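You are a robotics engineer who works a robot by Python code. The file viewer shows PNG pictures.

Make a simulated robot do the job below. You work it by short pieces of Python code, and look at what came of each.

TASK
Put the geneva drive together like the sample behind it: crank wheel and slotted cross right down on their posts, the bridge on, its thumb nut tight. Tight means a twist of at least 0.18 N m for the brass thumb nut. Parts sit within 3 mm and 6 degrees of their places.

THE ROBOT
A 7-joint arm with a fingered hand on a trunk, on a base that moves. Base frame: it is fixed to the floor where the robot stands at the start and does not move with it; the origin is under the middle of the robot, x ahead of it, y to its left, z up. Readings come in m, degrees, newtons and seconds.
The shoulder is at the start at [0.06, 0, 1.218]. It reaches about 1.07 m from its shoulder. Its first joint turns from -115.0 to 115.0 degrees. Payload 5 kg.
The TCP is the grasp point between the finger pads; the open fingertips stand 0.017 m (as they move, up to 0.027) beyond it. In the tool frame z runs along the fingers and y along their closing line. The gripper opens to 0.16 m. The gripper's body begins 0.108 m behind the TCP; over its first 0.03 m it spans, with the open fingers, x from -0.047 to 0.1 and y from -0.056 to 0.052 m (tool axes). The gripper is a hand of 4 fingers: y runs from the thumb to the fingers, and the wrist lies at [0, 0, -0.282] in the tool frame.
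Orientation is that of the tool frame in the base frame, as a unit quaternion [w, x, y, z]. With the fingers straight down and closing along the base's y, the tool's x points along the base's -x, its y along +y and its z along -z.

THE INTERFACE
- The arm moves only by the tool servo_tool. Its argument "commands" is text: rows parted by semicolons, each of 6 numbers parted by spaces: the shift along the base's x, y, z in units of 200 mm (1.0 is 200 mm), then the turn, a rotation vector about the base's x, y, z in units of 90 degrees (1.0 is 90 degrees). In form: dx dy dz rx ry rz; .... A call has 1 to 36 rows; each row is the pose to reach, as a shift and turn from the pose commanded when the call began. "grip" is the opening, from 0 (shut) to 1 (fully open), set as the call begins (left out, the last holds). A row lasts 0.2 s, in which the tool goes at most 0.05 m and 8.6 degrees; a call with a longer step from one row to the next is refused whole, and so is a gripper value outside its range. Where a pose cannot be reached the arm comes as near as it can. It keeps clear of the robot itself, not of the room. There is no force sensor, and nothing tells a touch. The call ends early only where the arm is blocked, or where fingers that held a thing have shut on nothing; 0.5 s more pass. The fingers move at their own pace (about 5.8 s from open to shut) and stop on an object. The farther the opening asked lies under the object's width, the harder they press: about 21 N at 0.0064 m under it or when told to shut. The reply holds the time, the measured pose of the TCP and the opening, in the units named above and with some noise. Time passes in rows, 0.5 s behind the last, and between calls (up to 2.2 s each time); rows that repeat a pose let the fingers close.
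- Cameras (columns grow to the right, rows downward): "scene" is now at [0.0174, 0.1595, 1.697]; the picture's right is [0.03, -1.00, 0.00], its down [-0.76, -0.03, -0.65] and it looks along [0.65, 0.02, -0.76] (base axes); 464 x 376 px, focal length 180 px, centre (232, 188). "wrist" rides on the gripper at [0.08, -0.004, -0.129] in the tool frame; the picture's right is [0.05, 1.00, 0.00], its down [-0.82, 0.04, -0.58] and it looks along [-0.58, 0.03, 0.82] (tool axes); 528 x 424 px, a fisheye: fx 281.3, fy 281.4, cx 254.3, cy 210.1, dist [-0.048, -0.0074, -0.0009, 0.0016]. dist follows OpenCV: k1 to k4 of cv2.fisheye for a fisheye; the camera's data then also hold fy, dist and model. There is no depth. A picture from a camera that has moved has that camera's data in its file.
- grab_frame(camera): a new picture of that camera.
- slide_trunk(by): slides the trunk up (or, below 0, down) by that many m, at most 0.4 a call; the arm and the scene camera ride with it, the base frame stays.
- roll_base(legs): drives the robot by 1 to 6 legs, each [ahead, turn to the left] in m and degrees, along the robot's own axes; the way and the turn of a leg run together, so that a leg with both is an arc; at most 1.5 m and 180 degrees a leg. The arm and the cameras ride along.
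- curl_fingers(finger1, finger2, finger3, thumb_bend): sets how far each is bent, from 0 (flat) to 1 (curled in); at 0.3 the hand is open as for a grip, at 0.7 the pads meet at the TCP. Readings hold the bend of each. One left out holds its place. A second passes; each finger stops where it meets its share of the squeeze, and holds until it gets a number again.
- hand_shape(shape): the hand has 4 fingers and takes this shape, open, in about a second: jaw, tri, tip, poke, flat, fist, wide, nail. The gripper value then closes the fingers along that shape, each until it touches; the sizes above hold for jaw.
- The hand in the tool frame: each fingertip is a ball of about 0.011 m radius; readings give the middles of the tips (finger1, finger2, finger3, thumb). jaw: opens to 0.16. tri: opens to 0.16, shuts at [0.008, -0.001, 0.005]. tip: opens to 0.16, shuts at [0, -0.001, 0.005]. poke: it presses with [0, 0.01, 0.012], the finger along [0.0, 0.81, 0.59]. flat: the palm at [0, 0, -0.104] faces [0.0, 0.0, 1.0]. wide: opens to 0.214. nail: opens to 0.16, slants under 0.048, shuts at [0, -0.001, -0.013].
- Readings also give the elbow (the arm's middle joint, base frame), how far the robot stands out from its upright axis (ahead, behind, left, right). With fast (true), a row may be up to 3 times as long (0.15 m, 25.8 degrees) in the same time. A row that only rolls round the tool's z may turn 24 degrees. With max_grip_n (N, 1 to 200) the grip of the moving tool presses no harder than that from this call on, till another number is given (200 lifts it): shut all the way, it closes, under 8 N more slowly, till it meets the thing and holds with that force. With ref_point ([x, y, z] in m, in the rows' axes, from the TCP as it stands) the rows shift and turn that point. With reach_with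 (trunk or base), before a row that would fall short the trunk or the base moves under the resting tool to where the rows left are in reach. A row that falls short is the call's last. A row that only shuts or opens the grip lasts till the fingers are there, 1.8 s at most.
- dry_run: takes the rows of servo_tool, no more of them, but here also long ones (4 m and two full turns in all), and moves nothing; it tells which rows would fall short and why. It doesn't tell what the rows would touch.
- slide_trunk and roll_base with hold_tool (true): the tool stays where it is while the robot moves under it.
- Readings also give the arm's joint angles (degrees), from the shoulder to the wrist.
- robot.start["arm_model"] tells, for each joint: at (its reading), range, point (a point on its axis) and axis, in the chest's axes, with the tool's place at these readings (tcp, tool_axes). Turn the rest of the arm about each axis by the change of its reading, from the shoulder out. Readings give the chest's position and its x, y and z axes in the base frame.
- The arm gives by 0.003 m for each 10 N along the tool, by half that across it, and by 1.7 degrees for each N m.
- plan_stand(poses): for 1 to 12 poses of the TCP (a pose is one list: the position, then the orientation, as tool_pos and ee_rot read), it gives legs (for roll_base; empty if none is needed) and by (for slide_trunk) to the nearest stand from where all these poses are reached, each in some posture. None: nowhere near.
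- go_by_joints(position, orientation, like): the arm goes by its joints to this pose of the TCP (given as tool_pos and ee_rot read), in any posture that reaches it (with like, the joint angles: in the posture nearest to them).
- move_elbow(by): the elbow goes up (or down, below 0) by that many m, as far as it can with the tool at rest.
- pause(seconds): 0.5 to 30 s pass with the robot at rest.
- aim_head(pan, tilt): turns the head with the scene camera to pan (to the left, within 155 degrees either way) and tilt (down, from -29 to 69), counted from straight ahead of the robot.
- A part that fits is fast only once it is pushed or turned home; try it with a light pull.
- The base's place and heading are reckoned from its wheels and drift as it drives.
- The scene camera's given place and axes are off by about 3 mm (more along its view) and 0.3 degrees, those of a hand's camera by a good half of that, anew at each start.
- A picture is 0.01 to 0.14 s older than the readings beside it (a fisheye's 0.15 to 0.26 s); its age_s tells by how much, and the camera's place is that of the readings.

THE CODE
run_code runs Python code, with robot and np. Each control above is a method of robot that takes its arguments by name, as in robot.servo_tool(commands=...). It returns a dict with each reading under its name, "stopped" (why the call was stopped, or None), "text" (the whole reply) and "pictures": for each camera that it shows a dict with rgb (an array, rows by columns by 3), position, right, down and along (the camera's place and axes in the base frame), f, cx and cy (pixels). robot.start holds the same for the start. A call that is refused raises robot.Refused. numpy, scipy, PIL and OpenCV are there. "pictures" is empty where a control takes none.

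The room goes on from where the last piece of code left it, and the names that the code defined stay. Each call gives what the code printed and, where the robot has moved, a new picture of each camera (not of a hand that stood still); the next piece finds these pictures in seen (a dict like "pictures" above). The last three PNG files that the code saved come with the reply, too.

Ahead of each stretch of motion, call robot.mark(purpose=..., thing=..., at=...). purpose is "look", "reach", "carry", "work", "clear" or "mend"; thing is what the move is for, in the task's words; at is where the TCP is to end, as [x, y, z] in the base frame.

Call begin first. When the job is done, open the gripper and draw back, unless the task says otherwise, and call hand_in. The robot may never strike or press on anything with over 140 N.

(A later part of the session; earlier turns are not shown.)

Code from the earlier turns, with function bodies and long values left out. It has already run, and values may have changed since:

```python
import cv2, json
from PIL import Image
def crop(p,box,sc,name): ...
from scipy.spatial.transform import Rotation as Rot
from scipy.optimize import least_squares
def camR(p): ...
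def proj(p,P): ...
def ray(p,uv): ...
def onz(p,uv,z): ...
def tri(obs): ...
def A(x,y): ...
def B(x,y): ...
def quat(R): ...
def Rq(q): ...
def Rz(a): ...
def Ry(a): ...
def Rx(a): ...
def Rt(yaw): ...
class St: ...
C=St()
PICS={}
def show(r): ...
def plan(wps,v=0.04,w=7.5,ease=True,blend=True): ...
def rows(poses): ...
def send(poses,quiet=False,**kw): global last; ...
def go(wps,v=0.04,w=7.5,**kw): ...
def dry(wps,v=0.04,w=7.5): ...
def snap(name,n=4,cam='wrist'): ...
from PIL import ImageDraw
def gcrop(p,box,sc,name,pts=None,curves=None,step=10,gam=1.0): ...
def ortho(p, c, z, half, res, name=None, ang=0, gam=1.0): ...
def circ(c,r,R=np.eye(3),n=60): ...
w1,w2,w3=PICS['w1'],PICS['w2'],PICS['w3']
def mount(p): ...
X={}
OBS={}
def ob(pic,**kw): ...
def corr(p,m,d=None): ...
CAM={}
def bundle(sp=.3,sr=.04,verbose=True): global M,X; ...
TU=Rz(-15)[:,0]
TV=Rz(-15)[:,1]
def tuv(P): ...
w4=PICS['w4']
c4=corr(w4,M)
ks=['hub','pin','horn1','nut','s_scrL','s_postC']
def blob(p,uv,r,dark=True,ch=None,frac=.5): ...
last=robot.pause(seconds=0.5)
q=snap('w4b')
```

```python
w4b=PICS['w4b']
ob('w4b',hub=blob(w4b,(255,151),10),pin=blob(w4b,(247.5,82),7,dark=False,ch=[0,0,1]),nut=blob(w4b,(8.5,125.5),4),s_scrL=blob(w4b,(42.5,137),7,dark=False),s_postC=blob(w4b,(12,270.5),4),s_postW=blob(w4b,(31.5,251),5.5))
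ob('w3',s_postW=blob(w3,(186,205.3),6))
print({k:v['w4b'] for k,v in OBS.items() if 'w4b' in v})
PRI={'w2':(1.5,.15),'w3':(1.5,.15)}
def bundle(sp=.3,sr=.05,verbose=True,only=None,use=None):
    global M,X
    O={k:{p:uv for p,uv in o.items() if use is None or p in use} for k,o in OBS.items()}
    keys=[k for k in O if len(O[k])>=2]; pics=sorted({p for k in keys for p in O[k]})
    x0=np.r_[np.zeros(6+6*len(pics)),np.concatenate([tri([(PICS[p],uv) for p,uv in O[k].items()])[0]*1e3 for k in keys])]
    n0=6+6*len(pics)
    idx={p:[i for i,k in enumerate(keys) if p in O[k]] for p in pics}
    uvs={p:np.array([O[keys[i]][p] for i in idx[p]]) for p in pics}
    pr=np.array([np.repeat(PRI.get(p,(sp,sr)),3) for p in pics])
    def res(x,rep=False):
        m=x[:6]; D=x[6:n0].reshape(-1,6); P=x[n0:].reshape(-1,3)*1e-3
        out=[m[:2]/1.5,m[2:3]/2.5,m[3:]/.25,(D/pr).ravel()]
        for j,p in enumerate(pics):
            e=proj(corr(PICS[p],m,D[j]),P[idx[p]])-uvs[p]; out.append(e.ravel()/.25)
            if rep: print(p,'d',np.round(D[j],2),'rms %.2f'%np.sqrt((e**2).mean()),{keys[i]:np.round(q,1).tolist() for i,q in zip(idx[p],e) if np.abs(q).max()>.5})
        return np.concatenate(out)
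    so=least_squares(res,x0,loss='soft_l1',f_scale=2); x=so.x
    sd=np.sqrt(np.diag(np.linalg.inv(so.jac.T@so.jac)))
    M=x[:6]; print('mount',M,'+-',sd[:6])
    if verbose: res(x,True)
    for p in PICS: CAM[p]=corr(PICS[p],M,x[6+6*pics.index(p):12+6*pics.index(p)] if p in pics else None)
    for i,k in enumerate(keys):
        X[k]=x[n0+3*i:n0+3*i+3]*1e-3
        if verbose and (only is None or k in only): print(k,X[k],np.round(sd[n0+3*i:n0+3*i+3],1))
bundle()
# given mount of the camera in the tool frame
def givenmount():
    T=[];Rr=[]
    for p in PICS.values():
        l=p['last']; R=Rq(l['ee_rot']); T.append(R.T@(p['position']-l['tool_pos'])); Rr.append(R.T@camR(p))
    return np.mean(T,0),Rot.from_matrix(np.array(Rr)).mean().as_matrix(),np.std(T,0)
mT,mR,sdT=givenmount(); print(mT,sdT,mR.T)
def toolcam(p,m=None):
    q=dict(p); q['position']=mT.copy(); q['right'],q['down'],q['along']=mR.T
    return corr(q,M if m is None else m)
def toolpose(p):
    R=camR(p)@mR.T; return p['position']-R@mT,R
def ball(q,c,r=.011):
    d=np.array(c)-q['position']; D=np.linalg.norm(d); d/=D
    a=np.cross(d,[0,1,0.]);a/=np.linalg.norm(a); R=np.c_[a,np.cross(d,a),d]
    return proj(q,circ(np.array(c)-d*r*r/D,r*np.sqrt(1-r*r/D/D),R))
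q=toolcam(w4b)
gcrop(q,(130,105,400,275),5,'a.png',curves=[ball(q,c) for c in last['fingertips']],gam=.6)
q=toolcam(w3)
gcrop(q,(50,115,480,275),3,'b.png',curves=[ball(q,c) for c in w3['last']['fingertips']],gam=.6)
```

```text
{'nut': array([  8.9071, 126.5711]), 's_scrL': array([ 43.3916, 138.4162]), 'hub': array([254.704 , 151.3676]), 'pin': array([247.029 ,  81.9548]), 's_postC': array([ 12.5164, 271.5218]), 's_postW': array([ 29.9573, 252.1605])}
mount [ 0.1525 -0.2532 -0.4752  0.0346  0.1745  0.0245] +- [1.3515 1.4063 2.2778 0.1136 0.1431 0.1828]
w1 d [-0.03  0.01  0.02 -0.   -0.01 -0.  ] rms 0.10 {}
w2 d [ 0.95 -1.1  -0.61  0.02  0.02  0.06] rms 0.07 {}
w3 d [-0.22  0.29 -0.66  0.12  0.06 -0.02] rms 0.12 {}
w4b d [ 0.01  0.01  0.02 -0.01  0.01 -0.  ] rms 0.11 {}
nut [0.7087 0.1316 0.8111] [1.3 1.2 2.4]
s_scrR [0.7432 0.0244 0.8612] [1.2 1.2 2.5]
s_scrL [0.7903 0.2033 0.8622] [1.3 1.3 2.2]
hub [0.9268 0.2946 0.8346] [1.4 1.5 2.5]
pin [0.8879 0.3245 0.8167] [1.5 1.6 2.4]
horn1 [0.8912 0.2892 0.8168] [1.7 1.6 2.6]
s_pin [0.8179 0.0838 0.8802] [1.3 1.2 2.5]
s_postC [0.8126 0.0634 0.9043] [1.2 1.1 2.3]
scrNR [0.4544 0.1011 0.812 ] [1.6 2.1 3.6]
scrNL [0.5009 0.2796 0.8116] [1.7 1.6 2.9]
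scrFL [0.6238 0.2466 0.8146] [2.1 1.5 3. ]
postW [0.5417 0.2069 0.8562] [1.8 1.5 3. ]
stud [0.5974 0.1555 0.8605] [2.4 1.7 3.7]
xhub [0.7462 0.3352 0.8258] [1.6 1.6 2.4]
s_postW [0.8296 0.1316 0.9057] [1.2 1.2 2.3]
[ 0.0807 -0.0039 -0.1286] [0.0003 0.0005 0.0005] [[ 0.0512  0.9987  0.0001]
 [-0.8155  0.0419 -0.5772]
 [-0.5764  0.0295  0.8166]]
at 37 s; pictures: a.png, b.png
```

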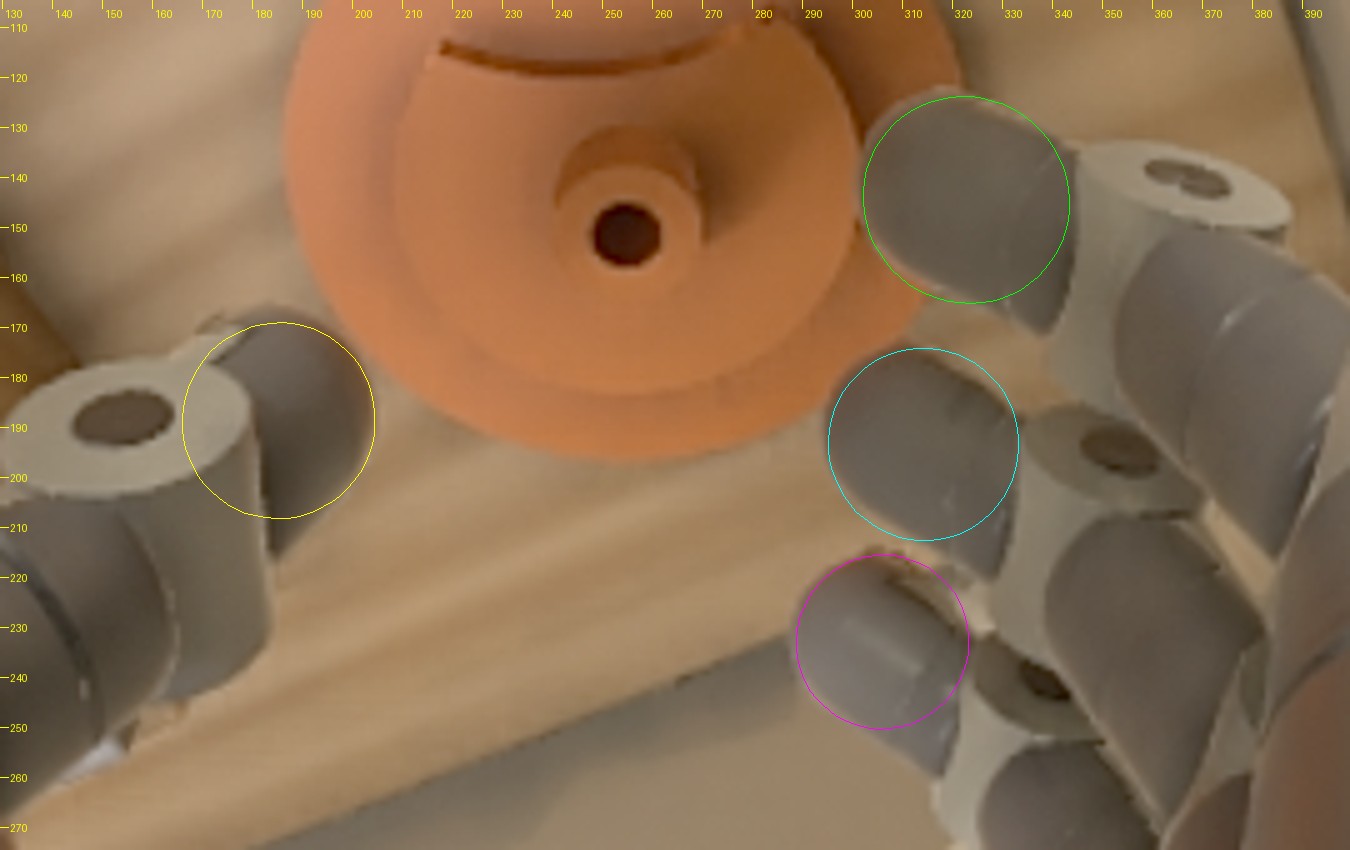

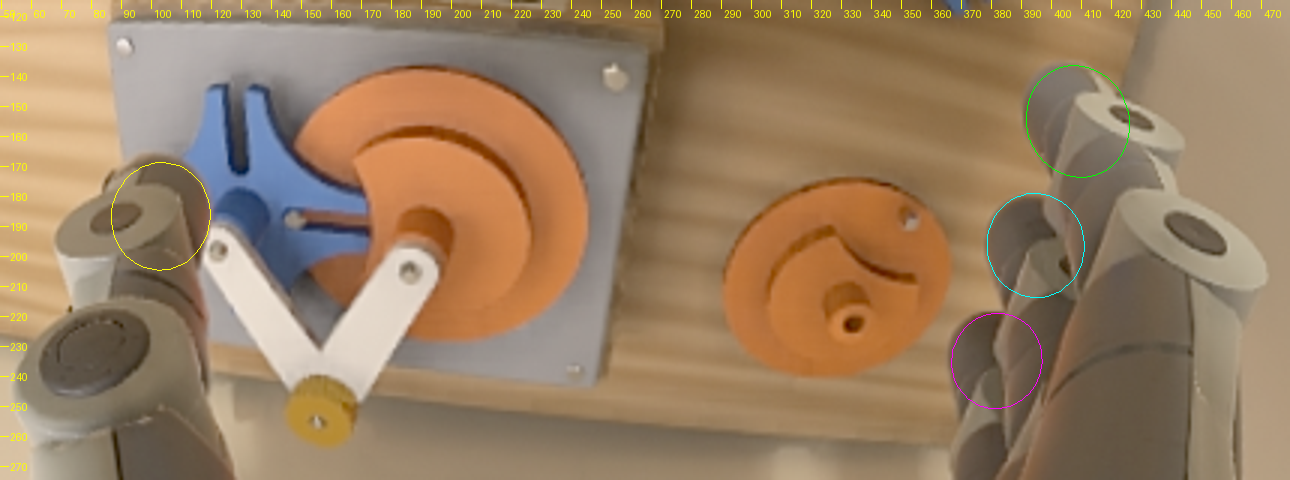

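```python
def samp(p,uv,src=None):
    a=p['rgb'].astype(np.float32) if src is None else src
    from scipy.ndimage import map_coordinates
    sh=uv.shape[:-1]; q=uv.reshape(-1,2)
    return np.stack([map_coordinates(a[...,c],[q[:,1],q[:,0]],order=1,mode='nearest') for c in range(a.shape[2])],-1).reshape(*sh,-1)
def edges(p,P,rng=3,thr=4,ch=None,sign=0):
    uv=proj(p,P); t=np.gradient(uv,axis=0); t/=np.linalg.norm(t,axis=1)[:,None]+1e-9; n=np.c_[t[:,1],-t[:,0]]
    s_=np.arange(-rng-.7,rng+.71,.1)
    col=np.mean([samp(p,uv[:,None]+s_[None,:,None]*n[:,None]+k*t[:,None]) for k in(-1,-.5,0,.5,1)],0)
    d=(col[:,14:]-col[:,:-14])/1.4
    if ch is None: g=np.linalg.norm(d,axis=2)
    else:
        g=d@np.array(ch,float); g=np.abs(g) if sign==0 else g*sign
    s_=s_[7:-7]; j=g.argmax(1); gm=g.max(1)
    wv=np.clip(g-.6*gm[:,None],0,None)*(np.abs(s_[None]-s_[j][:,None])<1.3); off=(wv*s_).sum(1)/(wv.sum(1)+1e-9)
    ok=(gm>thr)&(j>1)&(j<len(s_)-2)
    return uv+off[:,None]*n,n,ok
def efit(model,x0,prior=None,rngs=(4,2.5,1.5,1.5),thr=4,verbose=True,xs=None):
    # model(x) -> list of (cam, points, options)
    x=np.array(x0,float)
    for rg in rngs:
        E=[]
        for c,P,o in model(x):
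            e,n,ok=edges(c,P,min(rg,o.get('rng',99)),o.get('thr',thr),o.get('ch'),o.get('sign',0))
            if 'mask' in o: ok&=o['mask'](e)
            E.append((e,n,ok))
        def res(x):
            out=[(((proj(c,P)-e)*n).sum(1))[ok]/.3 for (c,P,o),(e,n,ok) in zip(model(x),E)]
            if prior is not None: out.append((x-x0)/np.array(prior))
            return np.concatenate(out)
        so=least_squares(res,x,loss='cauchy',f_scale=1.5); x=so.x
    if verbose:
        sd=np.sqrt(np.diag(np.linalg.pinv(so.jac.T@so.jac)))
        print('fit',np.round(x,2),'\n sd',np.round(sd,2),'n',len(so.fun),'med %.2f px'%(np.median(np.abs(so.fun))*.3))
    return x
def arc(c,r,a0,a1,n=None):
    n=n or max(8,int(abs(a1-a0)/57.3*r/1.2)); t=np.radians(np.linspace(a0,a1,n)); return np.c_[c[0]+r*np.cos(t),c[1]+r*np.sin(t),c[2]+0*t]
def seg(a,b,n=None):
    a=np.array(a,float);b=np.array(b,float); n=n or max(4,int(np.linalg.norm(b-a)/1.2)); return a+np.linspace(0,1,n)[:,None]*(b-a)
def wheel_curves(g):
    r1,z1,r2,z2,r3,r4,pr,pz,pd=g   # z relative to hub top, mm; pin on +x
    return [arc((0,0,z1),r1,0,360),arc((0,0,z2),r2,55,305),arc((0,0,0),r3,0,360),arc((0,0,z2),r3,-70,70),arc((0,0,0),r4,0,360,30),arc((pd,0,pz),pr,0,360,20)]
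def place(cs,t,R): return [(c@R.T+np.array(t))*1e-3 for c in cs]
def mod(x):
    cs=place(wheel_curves(x[4:]),x[:3],Rz(x[3]))
    return [(CAM[p],c,{}) for p in('w4b','w3') for c in cs]
xw=efit(mod,[926.8,294.6,834.6,142.5,56,-26,37,-17.5,10.5,4.9,3.2,-17.5,49],rngs=(2.5,2,1.5,1.2))
for p,box,sc_,nm in(('w4b',(180,60,335,205),8,'a.png'),('w3',(280,165,380,250),10,'b.png')):
    gcrop(CAM[p],box,sc_,nm,curves=[proj(CAM[p],c) for c in place(wheel_curves(xw[4:]),xw[:3],Rz(xw[3]))],gam=.7)
print(toolpose(w4b)[0])
```

```text
Traceback (most recent call last):
  File "code19", line 48, in <module>
    xw=efit(mod,[926.8,294.6,834.6,142.5,56,-26,37,-17.5,10.5,4.9,3.2,-17.5,49],rngs=(2.5,2,1.5,1.2))
  File "code19", line 32, in efit
    so=least_squares(res,x,loss='cauchy',f_scale=1.5); x=so.x
  File "code19", line 29, in res
    out=[(((proj(c,P)-e)*n).sum(1))[ok]/.3 for (c,P,o),(e,n,ok) in zip(model(x),E)]
            ~~~~~~~~~^~
ValueError: operands could not be broadcast together with shapes (314,2) (293,2)
at 37 s; pictures: none, as the robot has not moved
```

```python
def wheel_curves(g):
    r1,z1,r2,z2,r3,r4,pr,pz,pd=g   # z relative to hub top, mm; pin on +x
    return [arc((0,0,z1),r1,0,360,160),arc((0,0,z2),r2,55,305,100),arc((0,0,0),r3,0,360,50),arc((0,0,z2),r3,-60,40,15),arc((0,0,0),r4,0,360,30),arc((pd,0,pz),pr,0,360,20)]
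xw=efit(mod,[926.8,294.6,834.6,142.5,56,-26,37,-17.5,10.5,4.9,3.2,-17.5,49],rngs=(2.5,2,1.5,1.2))
for p,box,sc_,nm in(('w4b',(180,60,335,205),8,'a.png'),('w3',(280,165,380,250),10,'b.png')):
    gcrop(CAM[p],box,sc_,nm,curves=[proj(CAM[p],c) for c in place(wheel_curves(xw[4:]),xw[:3],Rz(xw[3]))],gam=.7)
print(toolpose(w4b)[0])
```

```text
fit [926.9  294.69 835.   142.41  56.58 -27.81  36.75 -18.18  10.86   5.09   2.91 -16.86  49.27] 
 sd [0.04 0.03 0.11 0.09 0.03 0.12 0.04 0.13 0.04 0.05 0.05 0.27 0.09] n 656 med 0.14 px
[0.9262 0.2933 0.8935]
at 37 s; pictures: a.png, b.png
```

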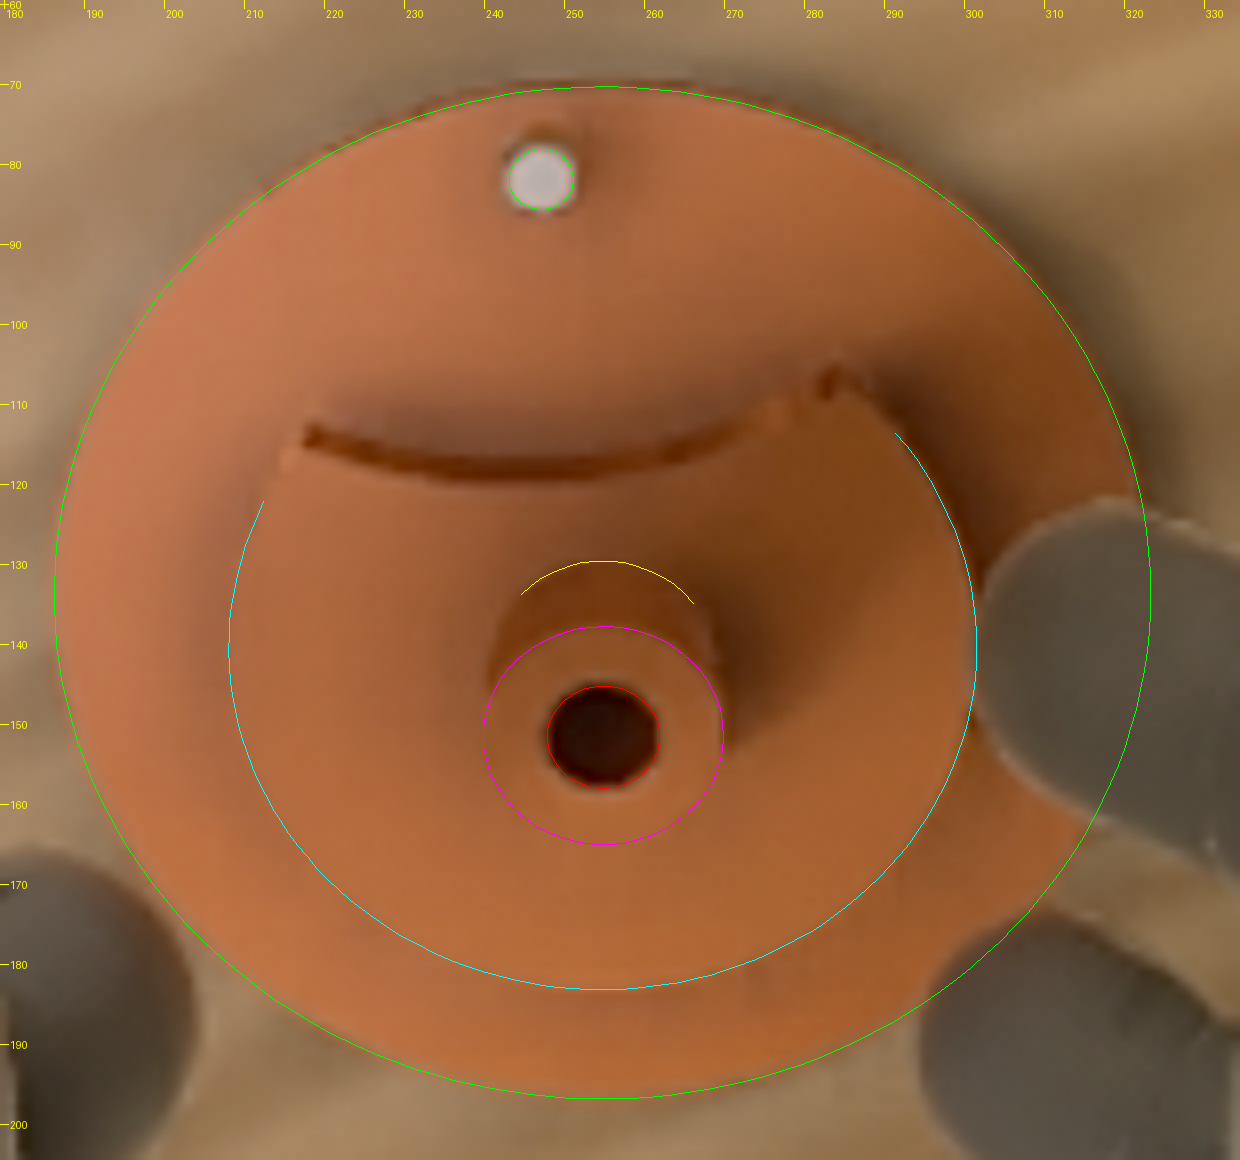

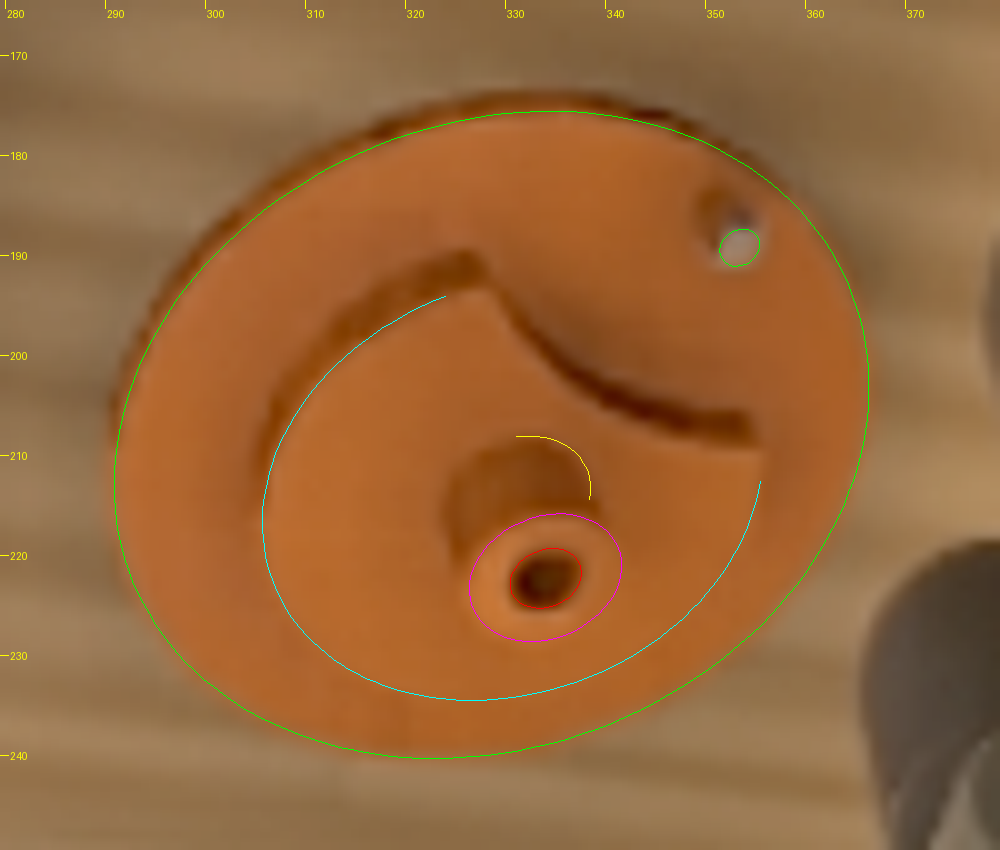

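```python
GW=xw[4:].copy()
def rest(name):
    global last
    last=robot.pause(seconds=0.5); p=snap(name,3); CAM[name]=corr(p,M)
    t,R=toolpose(p); C.off=t-C.p; C.dR=R@C.R.T
    print(name,'tool',np.round(t*1e3,2),'off',np.round(C.off*1e3,2),np.round(Rot.from_matrix(C.dR).as_rotvec(degrees=True),2),'w',last['grip_width'])
    return p
C.off=toolpose(w4b)[0]-C.p
tg=np.array([xw[0],xw[1],835.0])*1e-3+C.R[:,1]*0.001
robot.mark(purpose='reach',thing='crank wheel',at=tg.tolist())
go([(tg-C.off,None)],v=.015,grip=0.034/0.16)
p=rest('w5')
def fitwheel(c,x0,R0_=np.eye(3),prior=(5,5,5,5,5,5),rngs=(5,3,2,1.2),name='a.png',box=(160,80,350,270)):
    f=lambda x:place(wheel_curves(GW),x[:3],R0_@Rx(x[3])@Ry(x[4])@Rz(x[5]))
    x=efit(lambda x:[(c,k,{}) for k in f(x)],x0,prior=prior,rngs=rngs)
    gcrop(c,box,6,name,curves=[proj(c,k) for k in f(x)],gam=.7); return x
x5=fitwheel(CAM['w5'],[*xw[:3],0,0,xw[3]])
t,R=toolpose(p); print('hub in tool',R.T@(x5[:3]-t*1e3))
```

```text
t 38.9 stop None pos [0.9268, 0.2948, 0.8348] err mm [-1.6 -0.2 -1.7] rot err [-0.15 -0.06 -0.18] w 0.0323 
  q [-21.8, 72.8, 4.3, 49.7, -23.5, 67.7, -50.7] elbow [0.5819, 0.2291, 1.2916] trunk [-0.827, 0.163] 
  tips [[0.0307, 0.0269, 0.0059], [0.0002, 0.0264, 0.0068], [-0.03, 0.0268, 0.0063], [-0.0001, -0.0288, 0.0038]] [0.62, 0.62, 0.62, 0.62]
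w5 tool [927.79 293.92 835.82] off [-0.6  -1.1  -0.64] [-0.14  0.07 -0.05] w 0.0333
fit [926.83 294.03 835.14   0.1    0.09 142.38] 
 sd [0.04 0.04 0.07 0.07 0.07 0.07] n 244 med 0.14 px
hub in tool [ 0.7333 -0.632   0.6795]
at 39 s; pictures: scene, wrist, a.png
```

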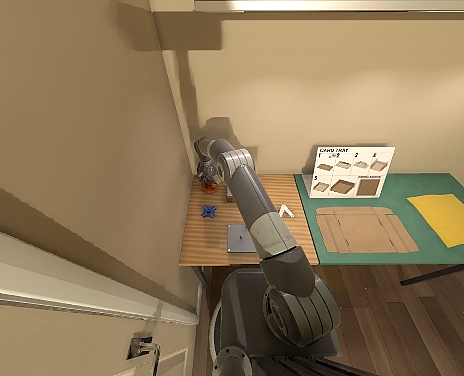

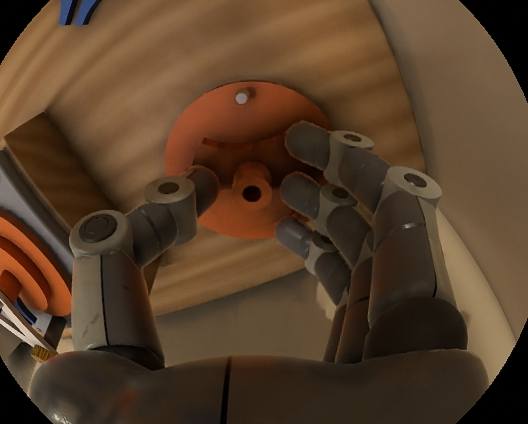

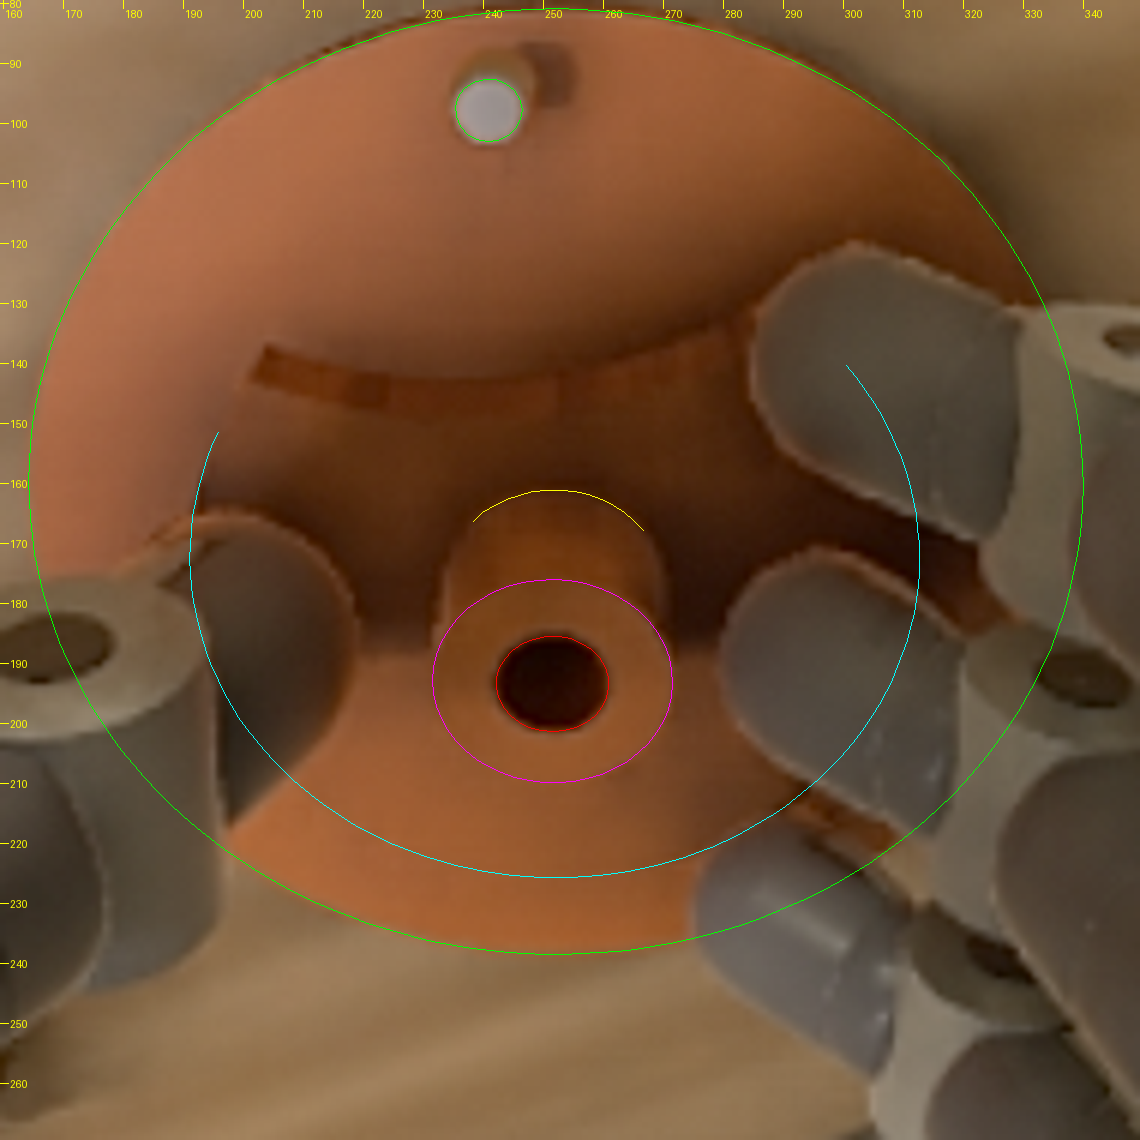

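```python
send([(C.p,C.R)]*2,grip=0.014/0.16)
robot.mark(purpose='carry',thing='crank wheel',at=[0.542,0.207,0.85])
go([(C.p+[0,0,0.03],None)],v=.012)
p=rest('w6'); t,R=toolpose(p)
x6=fitwheel(CAM['w6'],[*(t*1e3+R@[.7,-.8,.7]),0,0,xw[3]])
print('hub in tool',R.T@(x6[:3]-t*1e3))
```

```text
t 40.9 stop None pos [0.9269, 0.2946, 0.8352] err mm [-1.5 -0.4 -1.3] rot err [-0.05 -0.11 -0.03] w 0.0172 
  q [-21.7, 72.7, 4.4, 50.0, -23.4, 67.3, -50.6] elbow [0.5802, 0.2318, 1.2947] trunk [-0.827, 0.163] 
  tips [[0.0297, 0.0098, 0.0019], [0.0006, 0.0218, 0.0052], [-0.03, 0.01, 0.0032], [0.0002, -0.0174, 0.0019]] [0.71, 0.64, 0.71, 0.66]
t 42.2 stop None pos [0.929, 0.2946, 0.8662] err mm [ 0.6 -0.4 -0.3] rot err [-0.26 -0.01 -0.03] w 0.0138 
  q [-21.8, 69.7, 4.2, 51.2, -23.9, 69.7, -51.4] elbow [0.5765, 0.2325, 1.3137] trunk [-0.827, 0.163] 
  tips [[0.029, 0.0156, 0.0065], [0.0005, 0.0202, 0.0071], [-0.0297, 0.0158, 0.006], [-0.0001, -0.02, 0.004]] [0.68, 0.65, 0.68, 0.66]
w6 tool [927.59 294.13 865.75] off [-0.8  -0.9  -0.72] [-0.28  0.08 -0.13] w 0.0144
fit [926.08 293.89 863.87   1.33   0.66 146.35] 
 sd [0.04 0.04 0.08 0.07 0.07 0.23] n 228 med 0.16 px
hub in tool [ 0.8565 -1.2627  1.8788]
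at 43 s; pictures: scene, wrist, a.png
```

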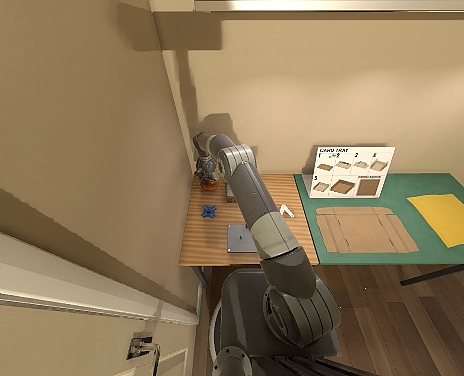

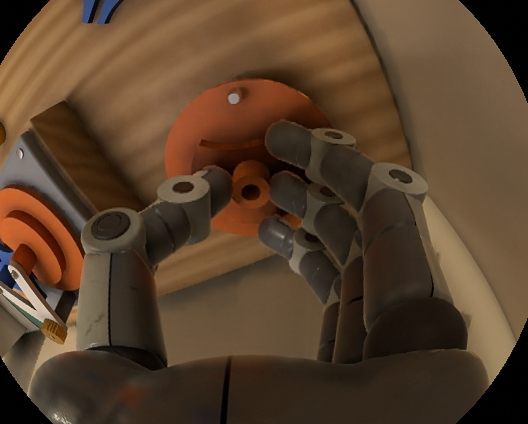

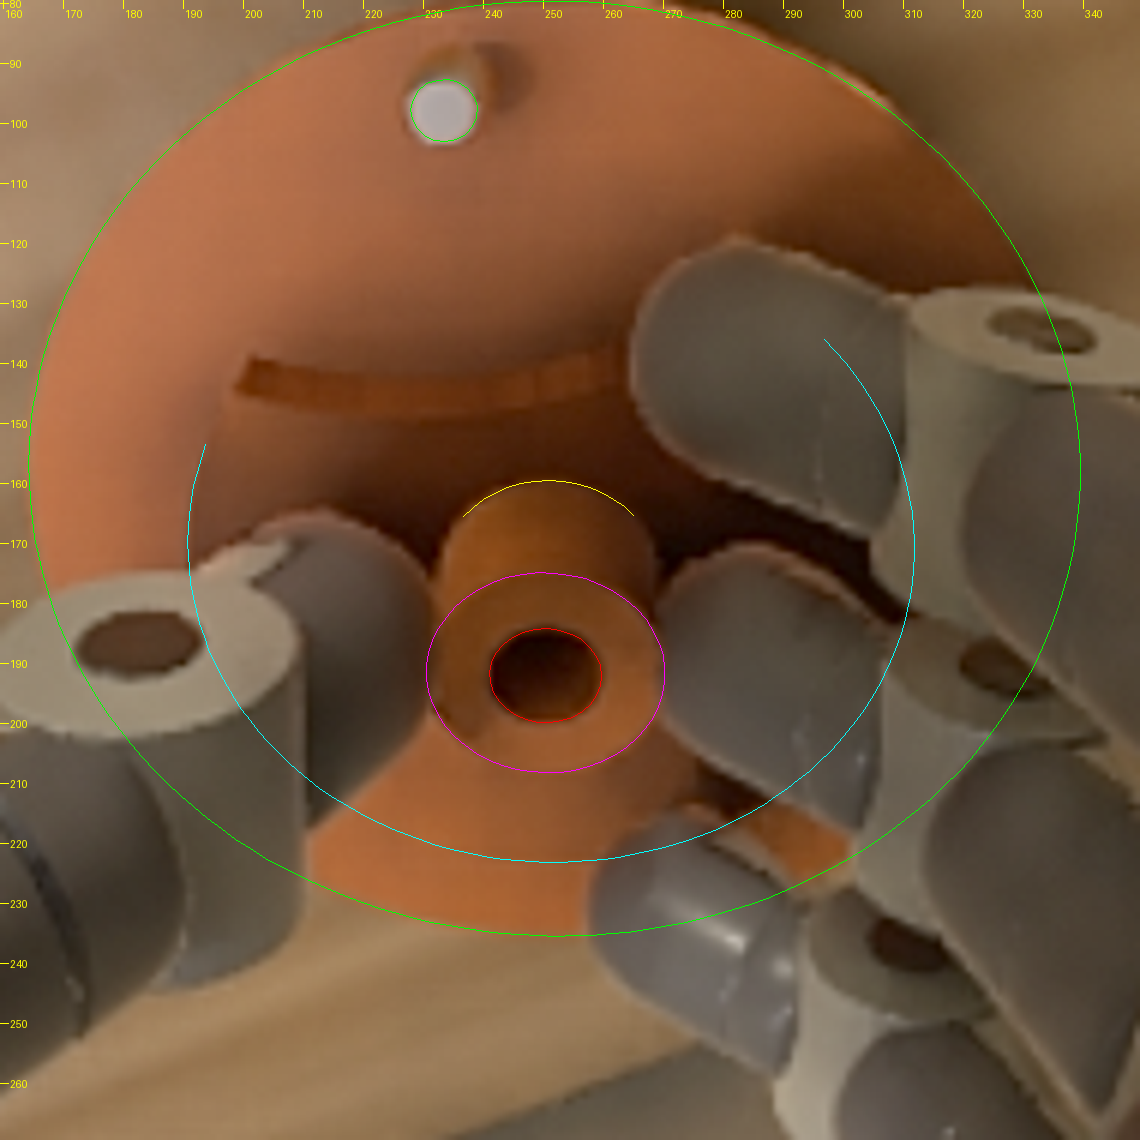

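```python
ob('w5',hub=blob(PICS['w5'],(251.5,193),13))
def inhand(p,x,R0_=np.eye(3)):
    t,R=toolpose(p); return R.T@(np.array(x[:3])*1e-3-t), R.T@R0_@Rx(x[3])@Ry(x[4])@Rz(x[5])
H=inhand(PICS['w6'],x6)
def T(u,v,z): return u*TU+v*TV+[0,0,z]
pw=tuv(X['postW']); print(pw)
W=[(T(.78,.52,.915),Rt(-35)),(T(.64,.50,.925),Rt(10)),(T(pw[0]+.06,pw[1]+.095,.915),Rt(48))]
dry(W)
go(W)
p=rest('w7'); crop(p,(0,0,528,424),2,'a.png')
```

```text
[0.4697 0.3401 0.8562]
every row is in reach
fingertips at the last pose, as now bent (base frame): [[0.592, 0.271, 0.908], [0.609, 0.296, 0.907], [0.632, 0.315, 0.908], [0.639, 0.268, 0.91]]
t 45.9 stop None pos [0.6243, 0.2819, 0.9131] err mm [ 0.1 -1.3 -1.9] rot err [-0.15  0.06  0.01] w 0.015 
  q [-5.1, 32.7, 25.8, 124.6, -38.1, 33.2, -107.7] elbow [0.4426, 0.1601, 1.5235] trunk [-0.827, 0.163] 
  tips [[0.0291, 0.0157, 0.006], [0.0005, 0.0202, 0.0071], [-0.0298, 0.0145, 0.0056], [0.0003, -0.0203, 0.0034]] [0.68, 0.65, 0.68, 0.66]
w7 tool [623.5  281.76 914.79] off [-0.71 -1.41 -0.21] [-0.14  0.12 -0.03] w 0.015
at 46 s; pictures: scene, wrist, a.png
```

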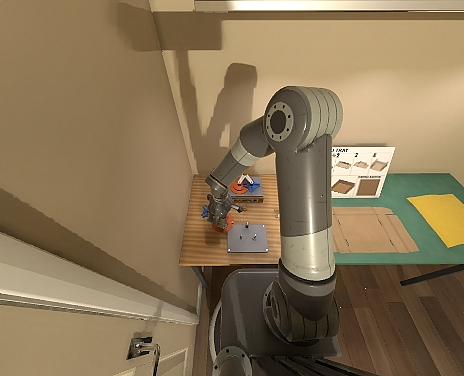

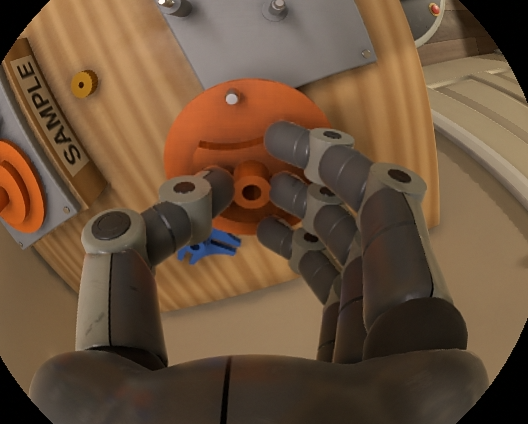

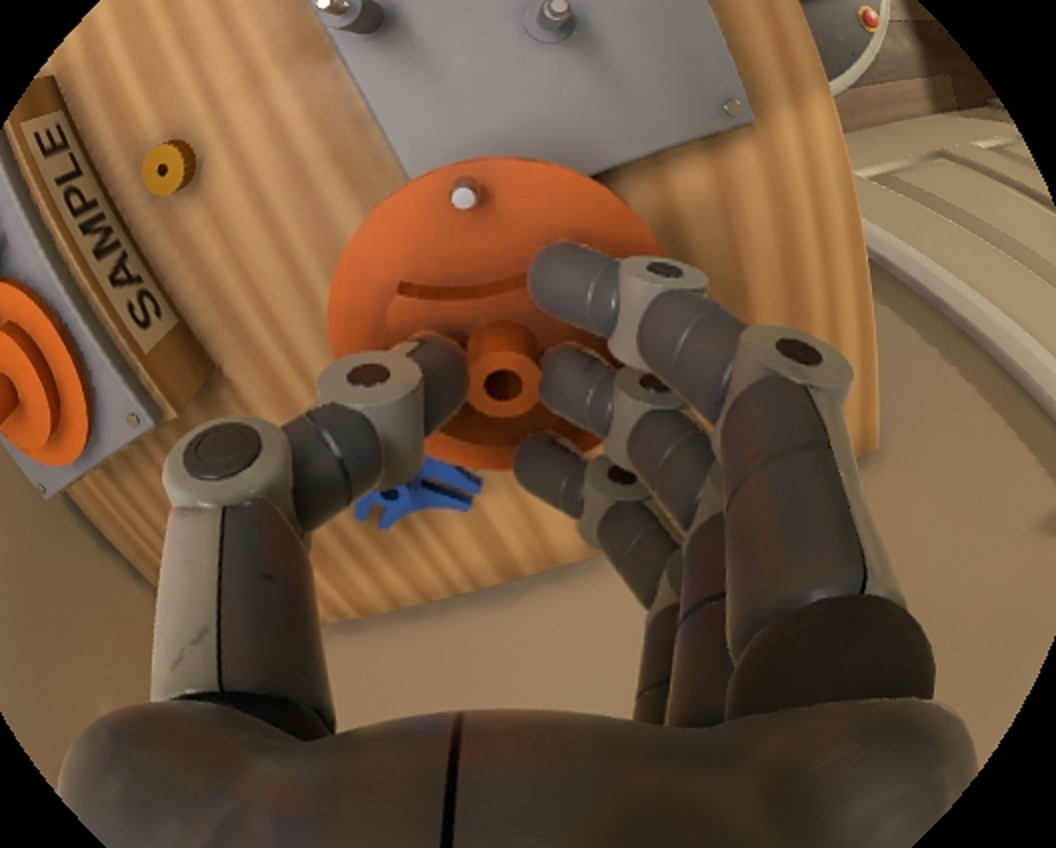

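```python
def refit(name,fit,H,**kw):
    p=PICS[name]; t,R=toolpose(p); R0_=R@H[1]
    x=fit(CAM[name],[*((t+R@H[0])*1e3),0,0,0],R0_=R0_,**kw)
    H2=inhand(p,x,R0_); Ro=R@H2[1]
    print('obj at',np.round(x[:3],2),'axis tilt x,y',np.round(np.degrees(Ro[:2,2]),2),'yaw',round(np.degrees(np.arctan2(Ro[1,0],Ro[0,0])),2),'in tool',np.round(H2[0]*1e3,2))
    return H2
H=refit('w7',fitwheel,H,name=None)
def tool_for(H,pos,Ro):
    R=Ro@H[1].T; return np.array(pos)-R@H[0],R
t,R=tool_for(H,T(pw[0]+.002,pw[1]+.066,.904),Rz(-104.6))
go([(t-C.off,R)],v=.03)
p=rest('w8'); H=refit('w8',fitwheel,H,name=None)
ks=['postW','stud','scrNL','scrNR','scrFL','nut','s_scrL','xhub']
for n in('w7','w8'): print({k:np.round(proj(CAM[n],X[k])[0],1).tolist() for k in ks})
gcrop(CAM['w8'],(90,0,400,150),4,'a.png',pts=[proj(CAM['w8'],X[k])[0] for k in ks])
gcrop(CAM['w7'],(145,0,385,70),6,'b.png',pts=[proj(CAM['w7'],X[k])[0] for k in ks])
```

```text
Traceback (most recent call last):
  File "code24", line 8, in <module>
    H=refit('w7',fitwheel,H,name=None)
TypeError: refit() got multiple values for argument 'name'
at 46 s; pictures: none, as the robot has not moved
```

```python
def refit(pic,fit,H,**kw):
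    p=PICS[pic]; t,R=toolpose(p); R0_=R@H[1]
    x=fit(corr(p,M),[*((t+R@H[0])*1e3),0,0,0],R0_=R0_,**kw)
    H2=inhand(p,x,R0_); Ro=R@H2[1]
    print('obj at',np.round(x[:3],2),'axis tilt x,y',np.round(np.degrees(Ro[:2,2]),2),'yaw',round(np.degrees(np.arctan2(Ro[1,0],Ro[0,0])),2),'in tool',np.round(H2[0]*1e3,2))
    return H2
H=refit('w7',fitwheel,H,name=None)
def tool_for(H,pos,Ro):
    R=Ro@H[1].T; return np.array(pos)-R@H[0],R
t,R=tool_for(H,T(pw[0]+.002,pw[1]+.066,.904),Rz(-104.6))
go([(t-C.off,R)],v=.03)
p=rest('w8'); H=refit('w8',fitwheel,H,name=None)
ks=['postW','stud','scrNL','scrNR','scrFL','nut','s_scrL','xhub']
for n in('w7','w8'): print({k:np.round(proj(CAM[n],X[k])[0],1).tolist() for k in ks})
gcrop(CAM['w8'],(90,0,400,150),4,'a.png',pts=[proj(CAM['w8'],X[k])[0] for k in ks])
gcrop(CAM['w7'],(145,0,385,70),6,'b.png',pts=[proj(CAM['w7'],X[k])[0] for k in ks])
```

```text
fit [623.49 280.52 913.09   1.19  -0.79   1.51] 
 sd [0.04 0.04 0.08 0.08 0.07 0.08] n 238 med 0.16 px
obj at [623.49 280.52 913.09] axis tilt x,y [1.   2.13] yaw -117.01 in tool [ 0.92 -0.82  1.71]
t 47.7 stop None pos [0.5592, 0.2724, 0.9059] err mm [-1.9 -0.3 -0.1] rot err [0.19 0.32 0.03] w 0.015 
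  q [0.0, 29.1, 28.9, 136.0, -39.9, 23.9, -113.6] elbow [0.4213, 0.143, 1.5403] trunk [-0.827, 0.163] 
  tips [[0.0291, 0.0157, 0.006], [0.0005, 0.0202, 0.0071], [-0.0298, 0.0145, 0.0056], [0.0003, -0.0203, 0.0034]] [0.68, 0.65, 0.68, 0.66]
w8 tool [560.56 271.76 906.09] off [-0.56 -0.96  0.13] [ 0.31  0.2  -0.08] w 0.015
fit [560.79 270.57 904.39  -0.05  -0.11   0.01] 
 sd [0.04 0.05 0.08 0.08 0.06 0.08] n 244 med 0.20 px
obj at [560.79 270.57 904.39] axis tilt x,y [ 0.28 -0.21] yaw -104.67 in tool [ 0.98 -0.82  1.65]
{'postW': [278.7, 2.4], 'stud': [160.4, 3.0], 'scrNL': [364.7, 53.2], 'scrNR': [273.8, -106.8], 'scrFL': [225.9, 104.1], 'nut': [81.8, 83.5], 's_scrL': [66.1, 208.3], 'xhub': [195.4, 246.1]}
{'postW': [231.3, 60.5], 'stud': [116.5, 44.8], 'scrNL': [320.1, 111.0], 'scrNR': [275.0, -85.2], 'scrFL': [172.2, 142.2], 'nut': [48.0, 95.1], 's_scrL': [24.6, 211.3], 'xhub': [133.9, 258.2]}
at 48 s; pictures: scene, wrist, a.png, b.png
```

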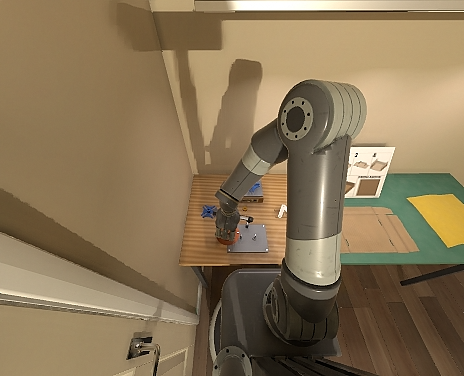

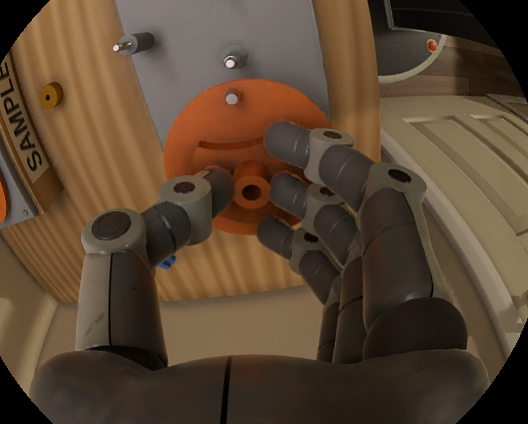

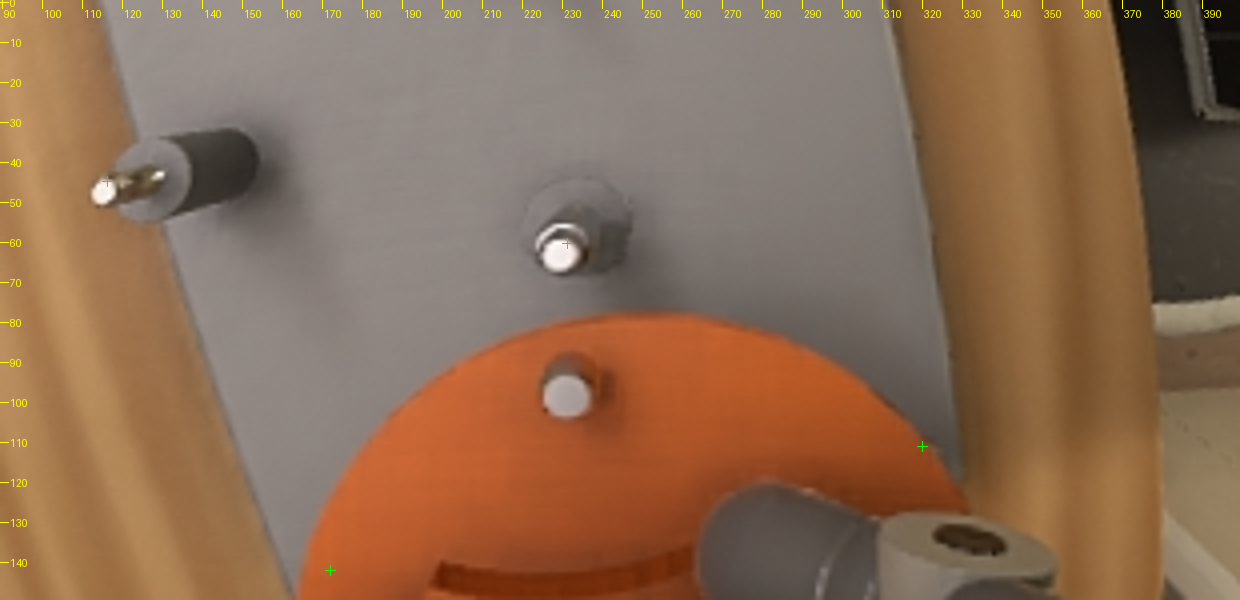

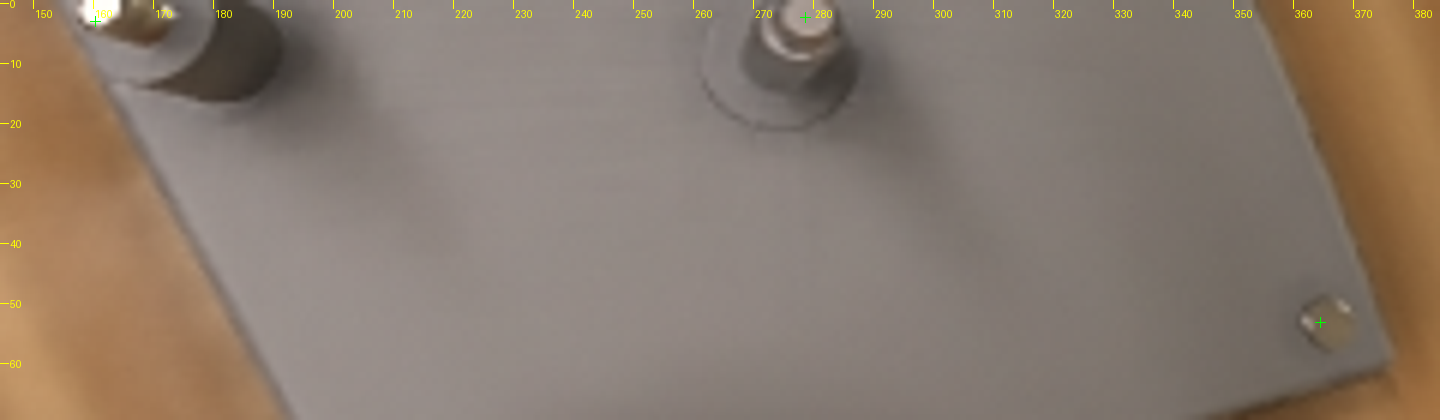

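```python
w7,w8=PICS['w7'],PICS['w8']
ob('w7',scrNL=(365.7,53.2),nut=blob(w7,(80.5,84.5),5.5),s_scrL=(66.3,209.4),xhub=blob(w7,(195,247),6),postW=(279.5,1.6),stud=(161,.7))
ob('w8',postW=blob(w8,(229.6,63.2),5.5,dark=False),stud=blob(w8,(115.3,47.2),4.8,dark=False,ch=[0,0,1]),nut=blob(w8,(47,97),5.5),s_scrL=(25,212.8))
print({k:(v.get('w7'),v.get('w8')) for k,v in OBS.items() if 'w7' in v})
bundle(sp=.7,sr=.12)
def sheet(items,name,half=14,sc=9,cols=4,gam=.8):
    ims=[]
    for pic,uv,lab in items:
        u,v=int(round(uv[0])),int(round(uv[1])); im=gcrop(PICS[pic],(u-half,v-half,u+half,v+half),sc,None,pts=[uv],step=5,gam=gam)
        ImageDraw.Draw(im).text((40,im.height-12),pic+' '+lab,fill='white'); ims.append(im)
    w=ims[0].width; S=Image.new('RGB',(w*cols,w*(-(-len(ims)//cols))))
    for i,im in enumerate(ims): S.paste(im,(w*(i%cols),w*(i//cols)))
    S.save(name)
sheet([(p,o[p],k) for p in('w7','w8') for k,o in OBS.items() if p in o],'a.png',half=16)
```

```text
{'nut': (array([80.7599, 84.568 ]), array([47.2961, 97.2221])), 's_scrL': (array([ 66.3, 209.4]), array([ 25. , 212.8])), 'scrNL': (array([365.7,  53.2]), None), 'postW': (array([279.5,   1.6]), array([229.4511,  63.2565])), 'stud': (array([161. ,   0.7]), array([115.4822,  47.4936])), 'xhub': (array([194.7558, 245.8362]), None)}
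mount [ 2.1323 -0.3649 -0.9058 -0.0671 -0.0262 -0.0623] +- [0.8262 1.2377 1.8021 0.117  0.1259 0.1663]
w1 d [-0.18  0.24  0.29  0.04  0.03 -0.08] rms 0.16 {}
w2 d [ 0.86 -0.4  -1.28  0.07  0.04  0.05] rms 0.10 {}
w3 d [ 0.02  0.76 -0.8   0.05  0.04 -0.09] rms 0.13 {}
w4b d [-0.06 -0.06  0.07 -0.08  0.03 -0.01] rms 0.14 {}
w5 d [ 0.21 -0.05 -0.    0.    0.02  0.  ] rms 0.01 {}
w7 d [-0.33 -0.13  0.69 -0.1  -0.07  0.04] rms 0.15 {}
w8 d [ 0.59 -0.15 -0.69  0.03 -0.06  0.05] rms 0.07 {}
nut [0.7096 0.1322 0.8122] [0.7 0.7 2.3]
s_scrR [0.7441 0.025  0.8626] [0.9 0.9 2.4]
s_scrL [0.7912 0.2043 0.8631] [0.7 0.6 2.2]
hub [0.9277 0.2954 0.8353] [1.  0.8 2.4]
pin [0.8889 0.3252 0.8172] [0.9 0.8 2.4]
horn1 [0.8922 0.2899 0.8174] [1.3 0.8 2.5]
s_pin [0.8188 0.0846 0.8816] [1.  0.8 2.4]
s_postC [0.8135 0.0643 0.9057] [0.8 0.8 2.3]
scrNR [0.4546 0.1026 0.8149] [1.  1.5 3. ]
scrNL [0.5009 0.2803 0.8137] [0.9 0.9 2.2]
scrFL [0.6235 0.2474 0.8167] [1.3 0.7 2.7]
postW [0.5412 0.2081 0.8592] [0.8 0.8 2.2]
stud [0.5948 0.1577 0.8662] [0.8 0.7 2.3]
xhub [0.7472 0.3357 0.8259] [0.9 0.8 2.3]
s_postW [0.8305 0.1326 0.9068] [0.7 0.7 2.2]
at 48 s; pictures: a.png
```

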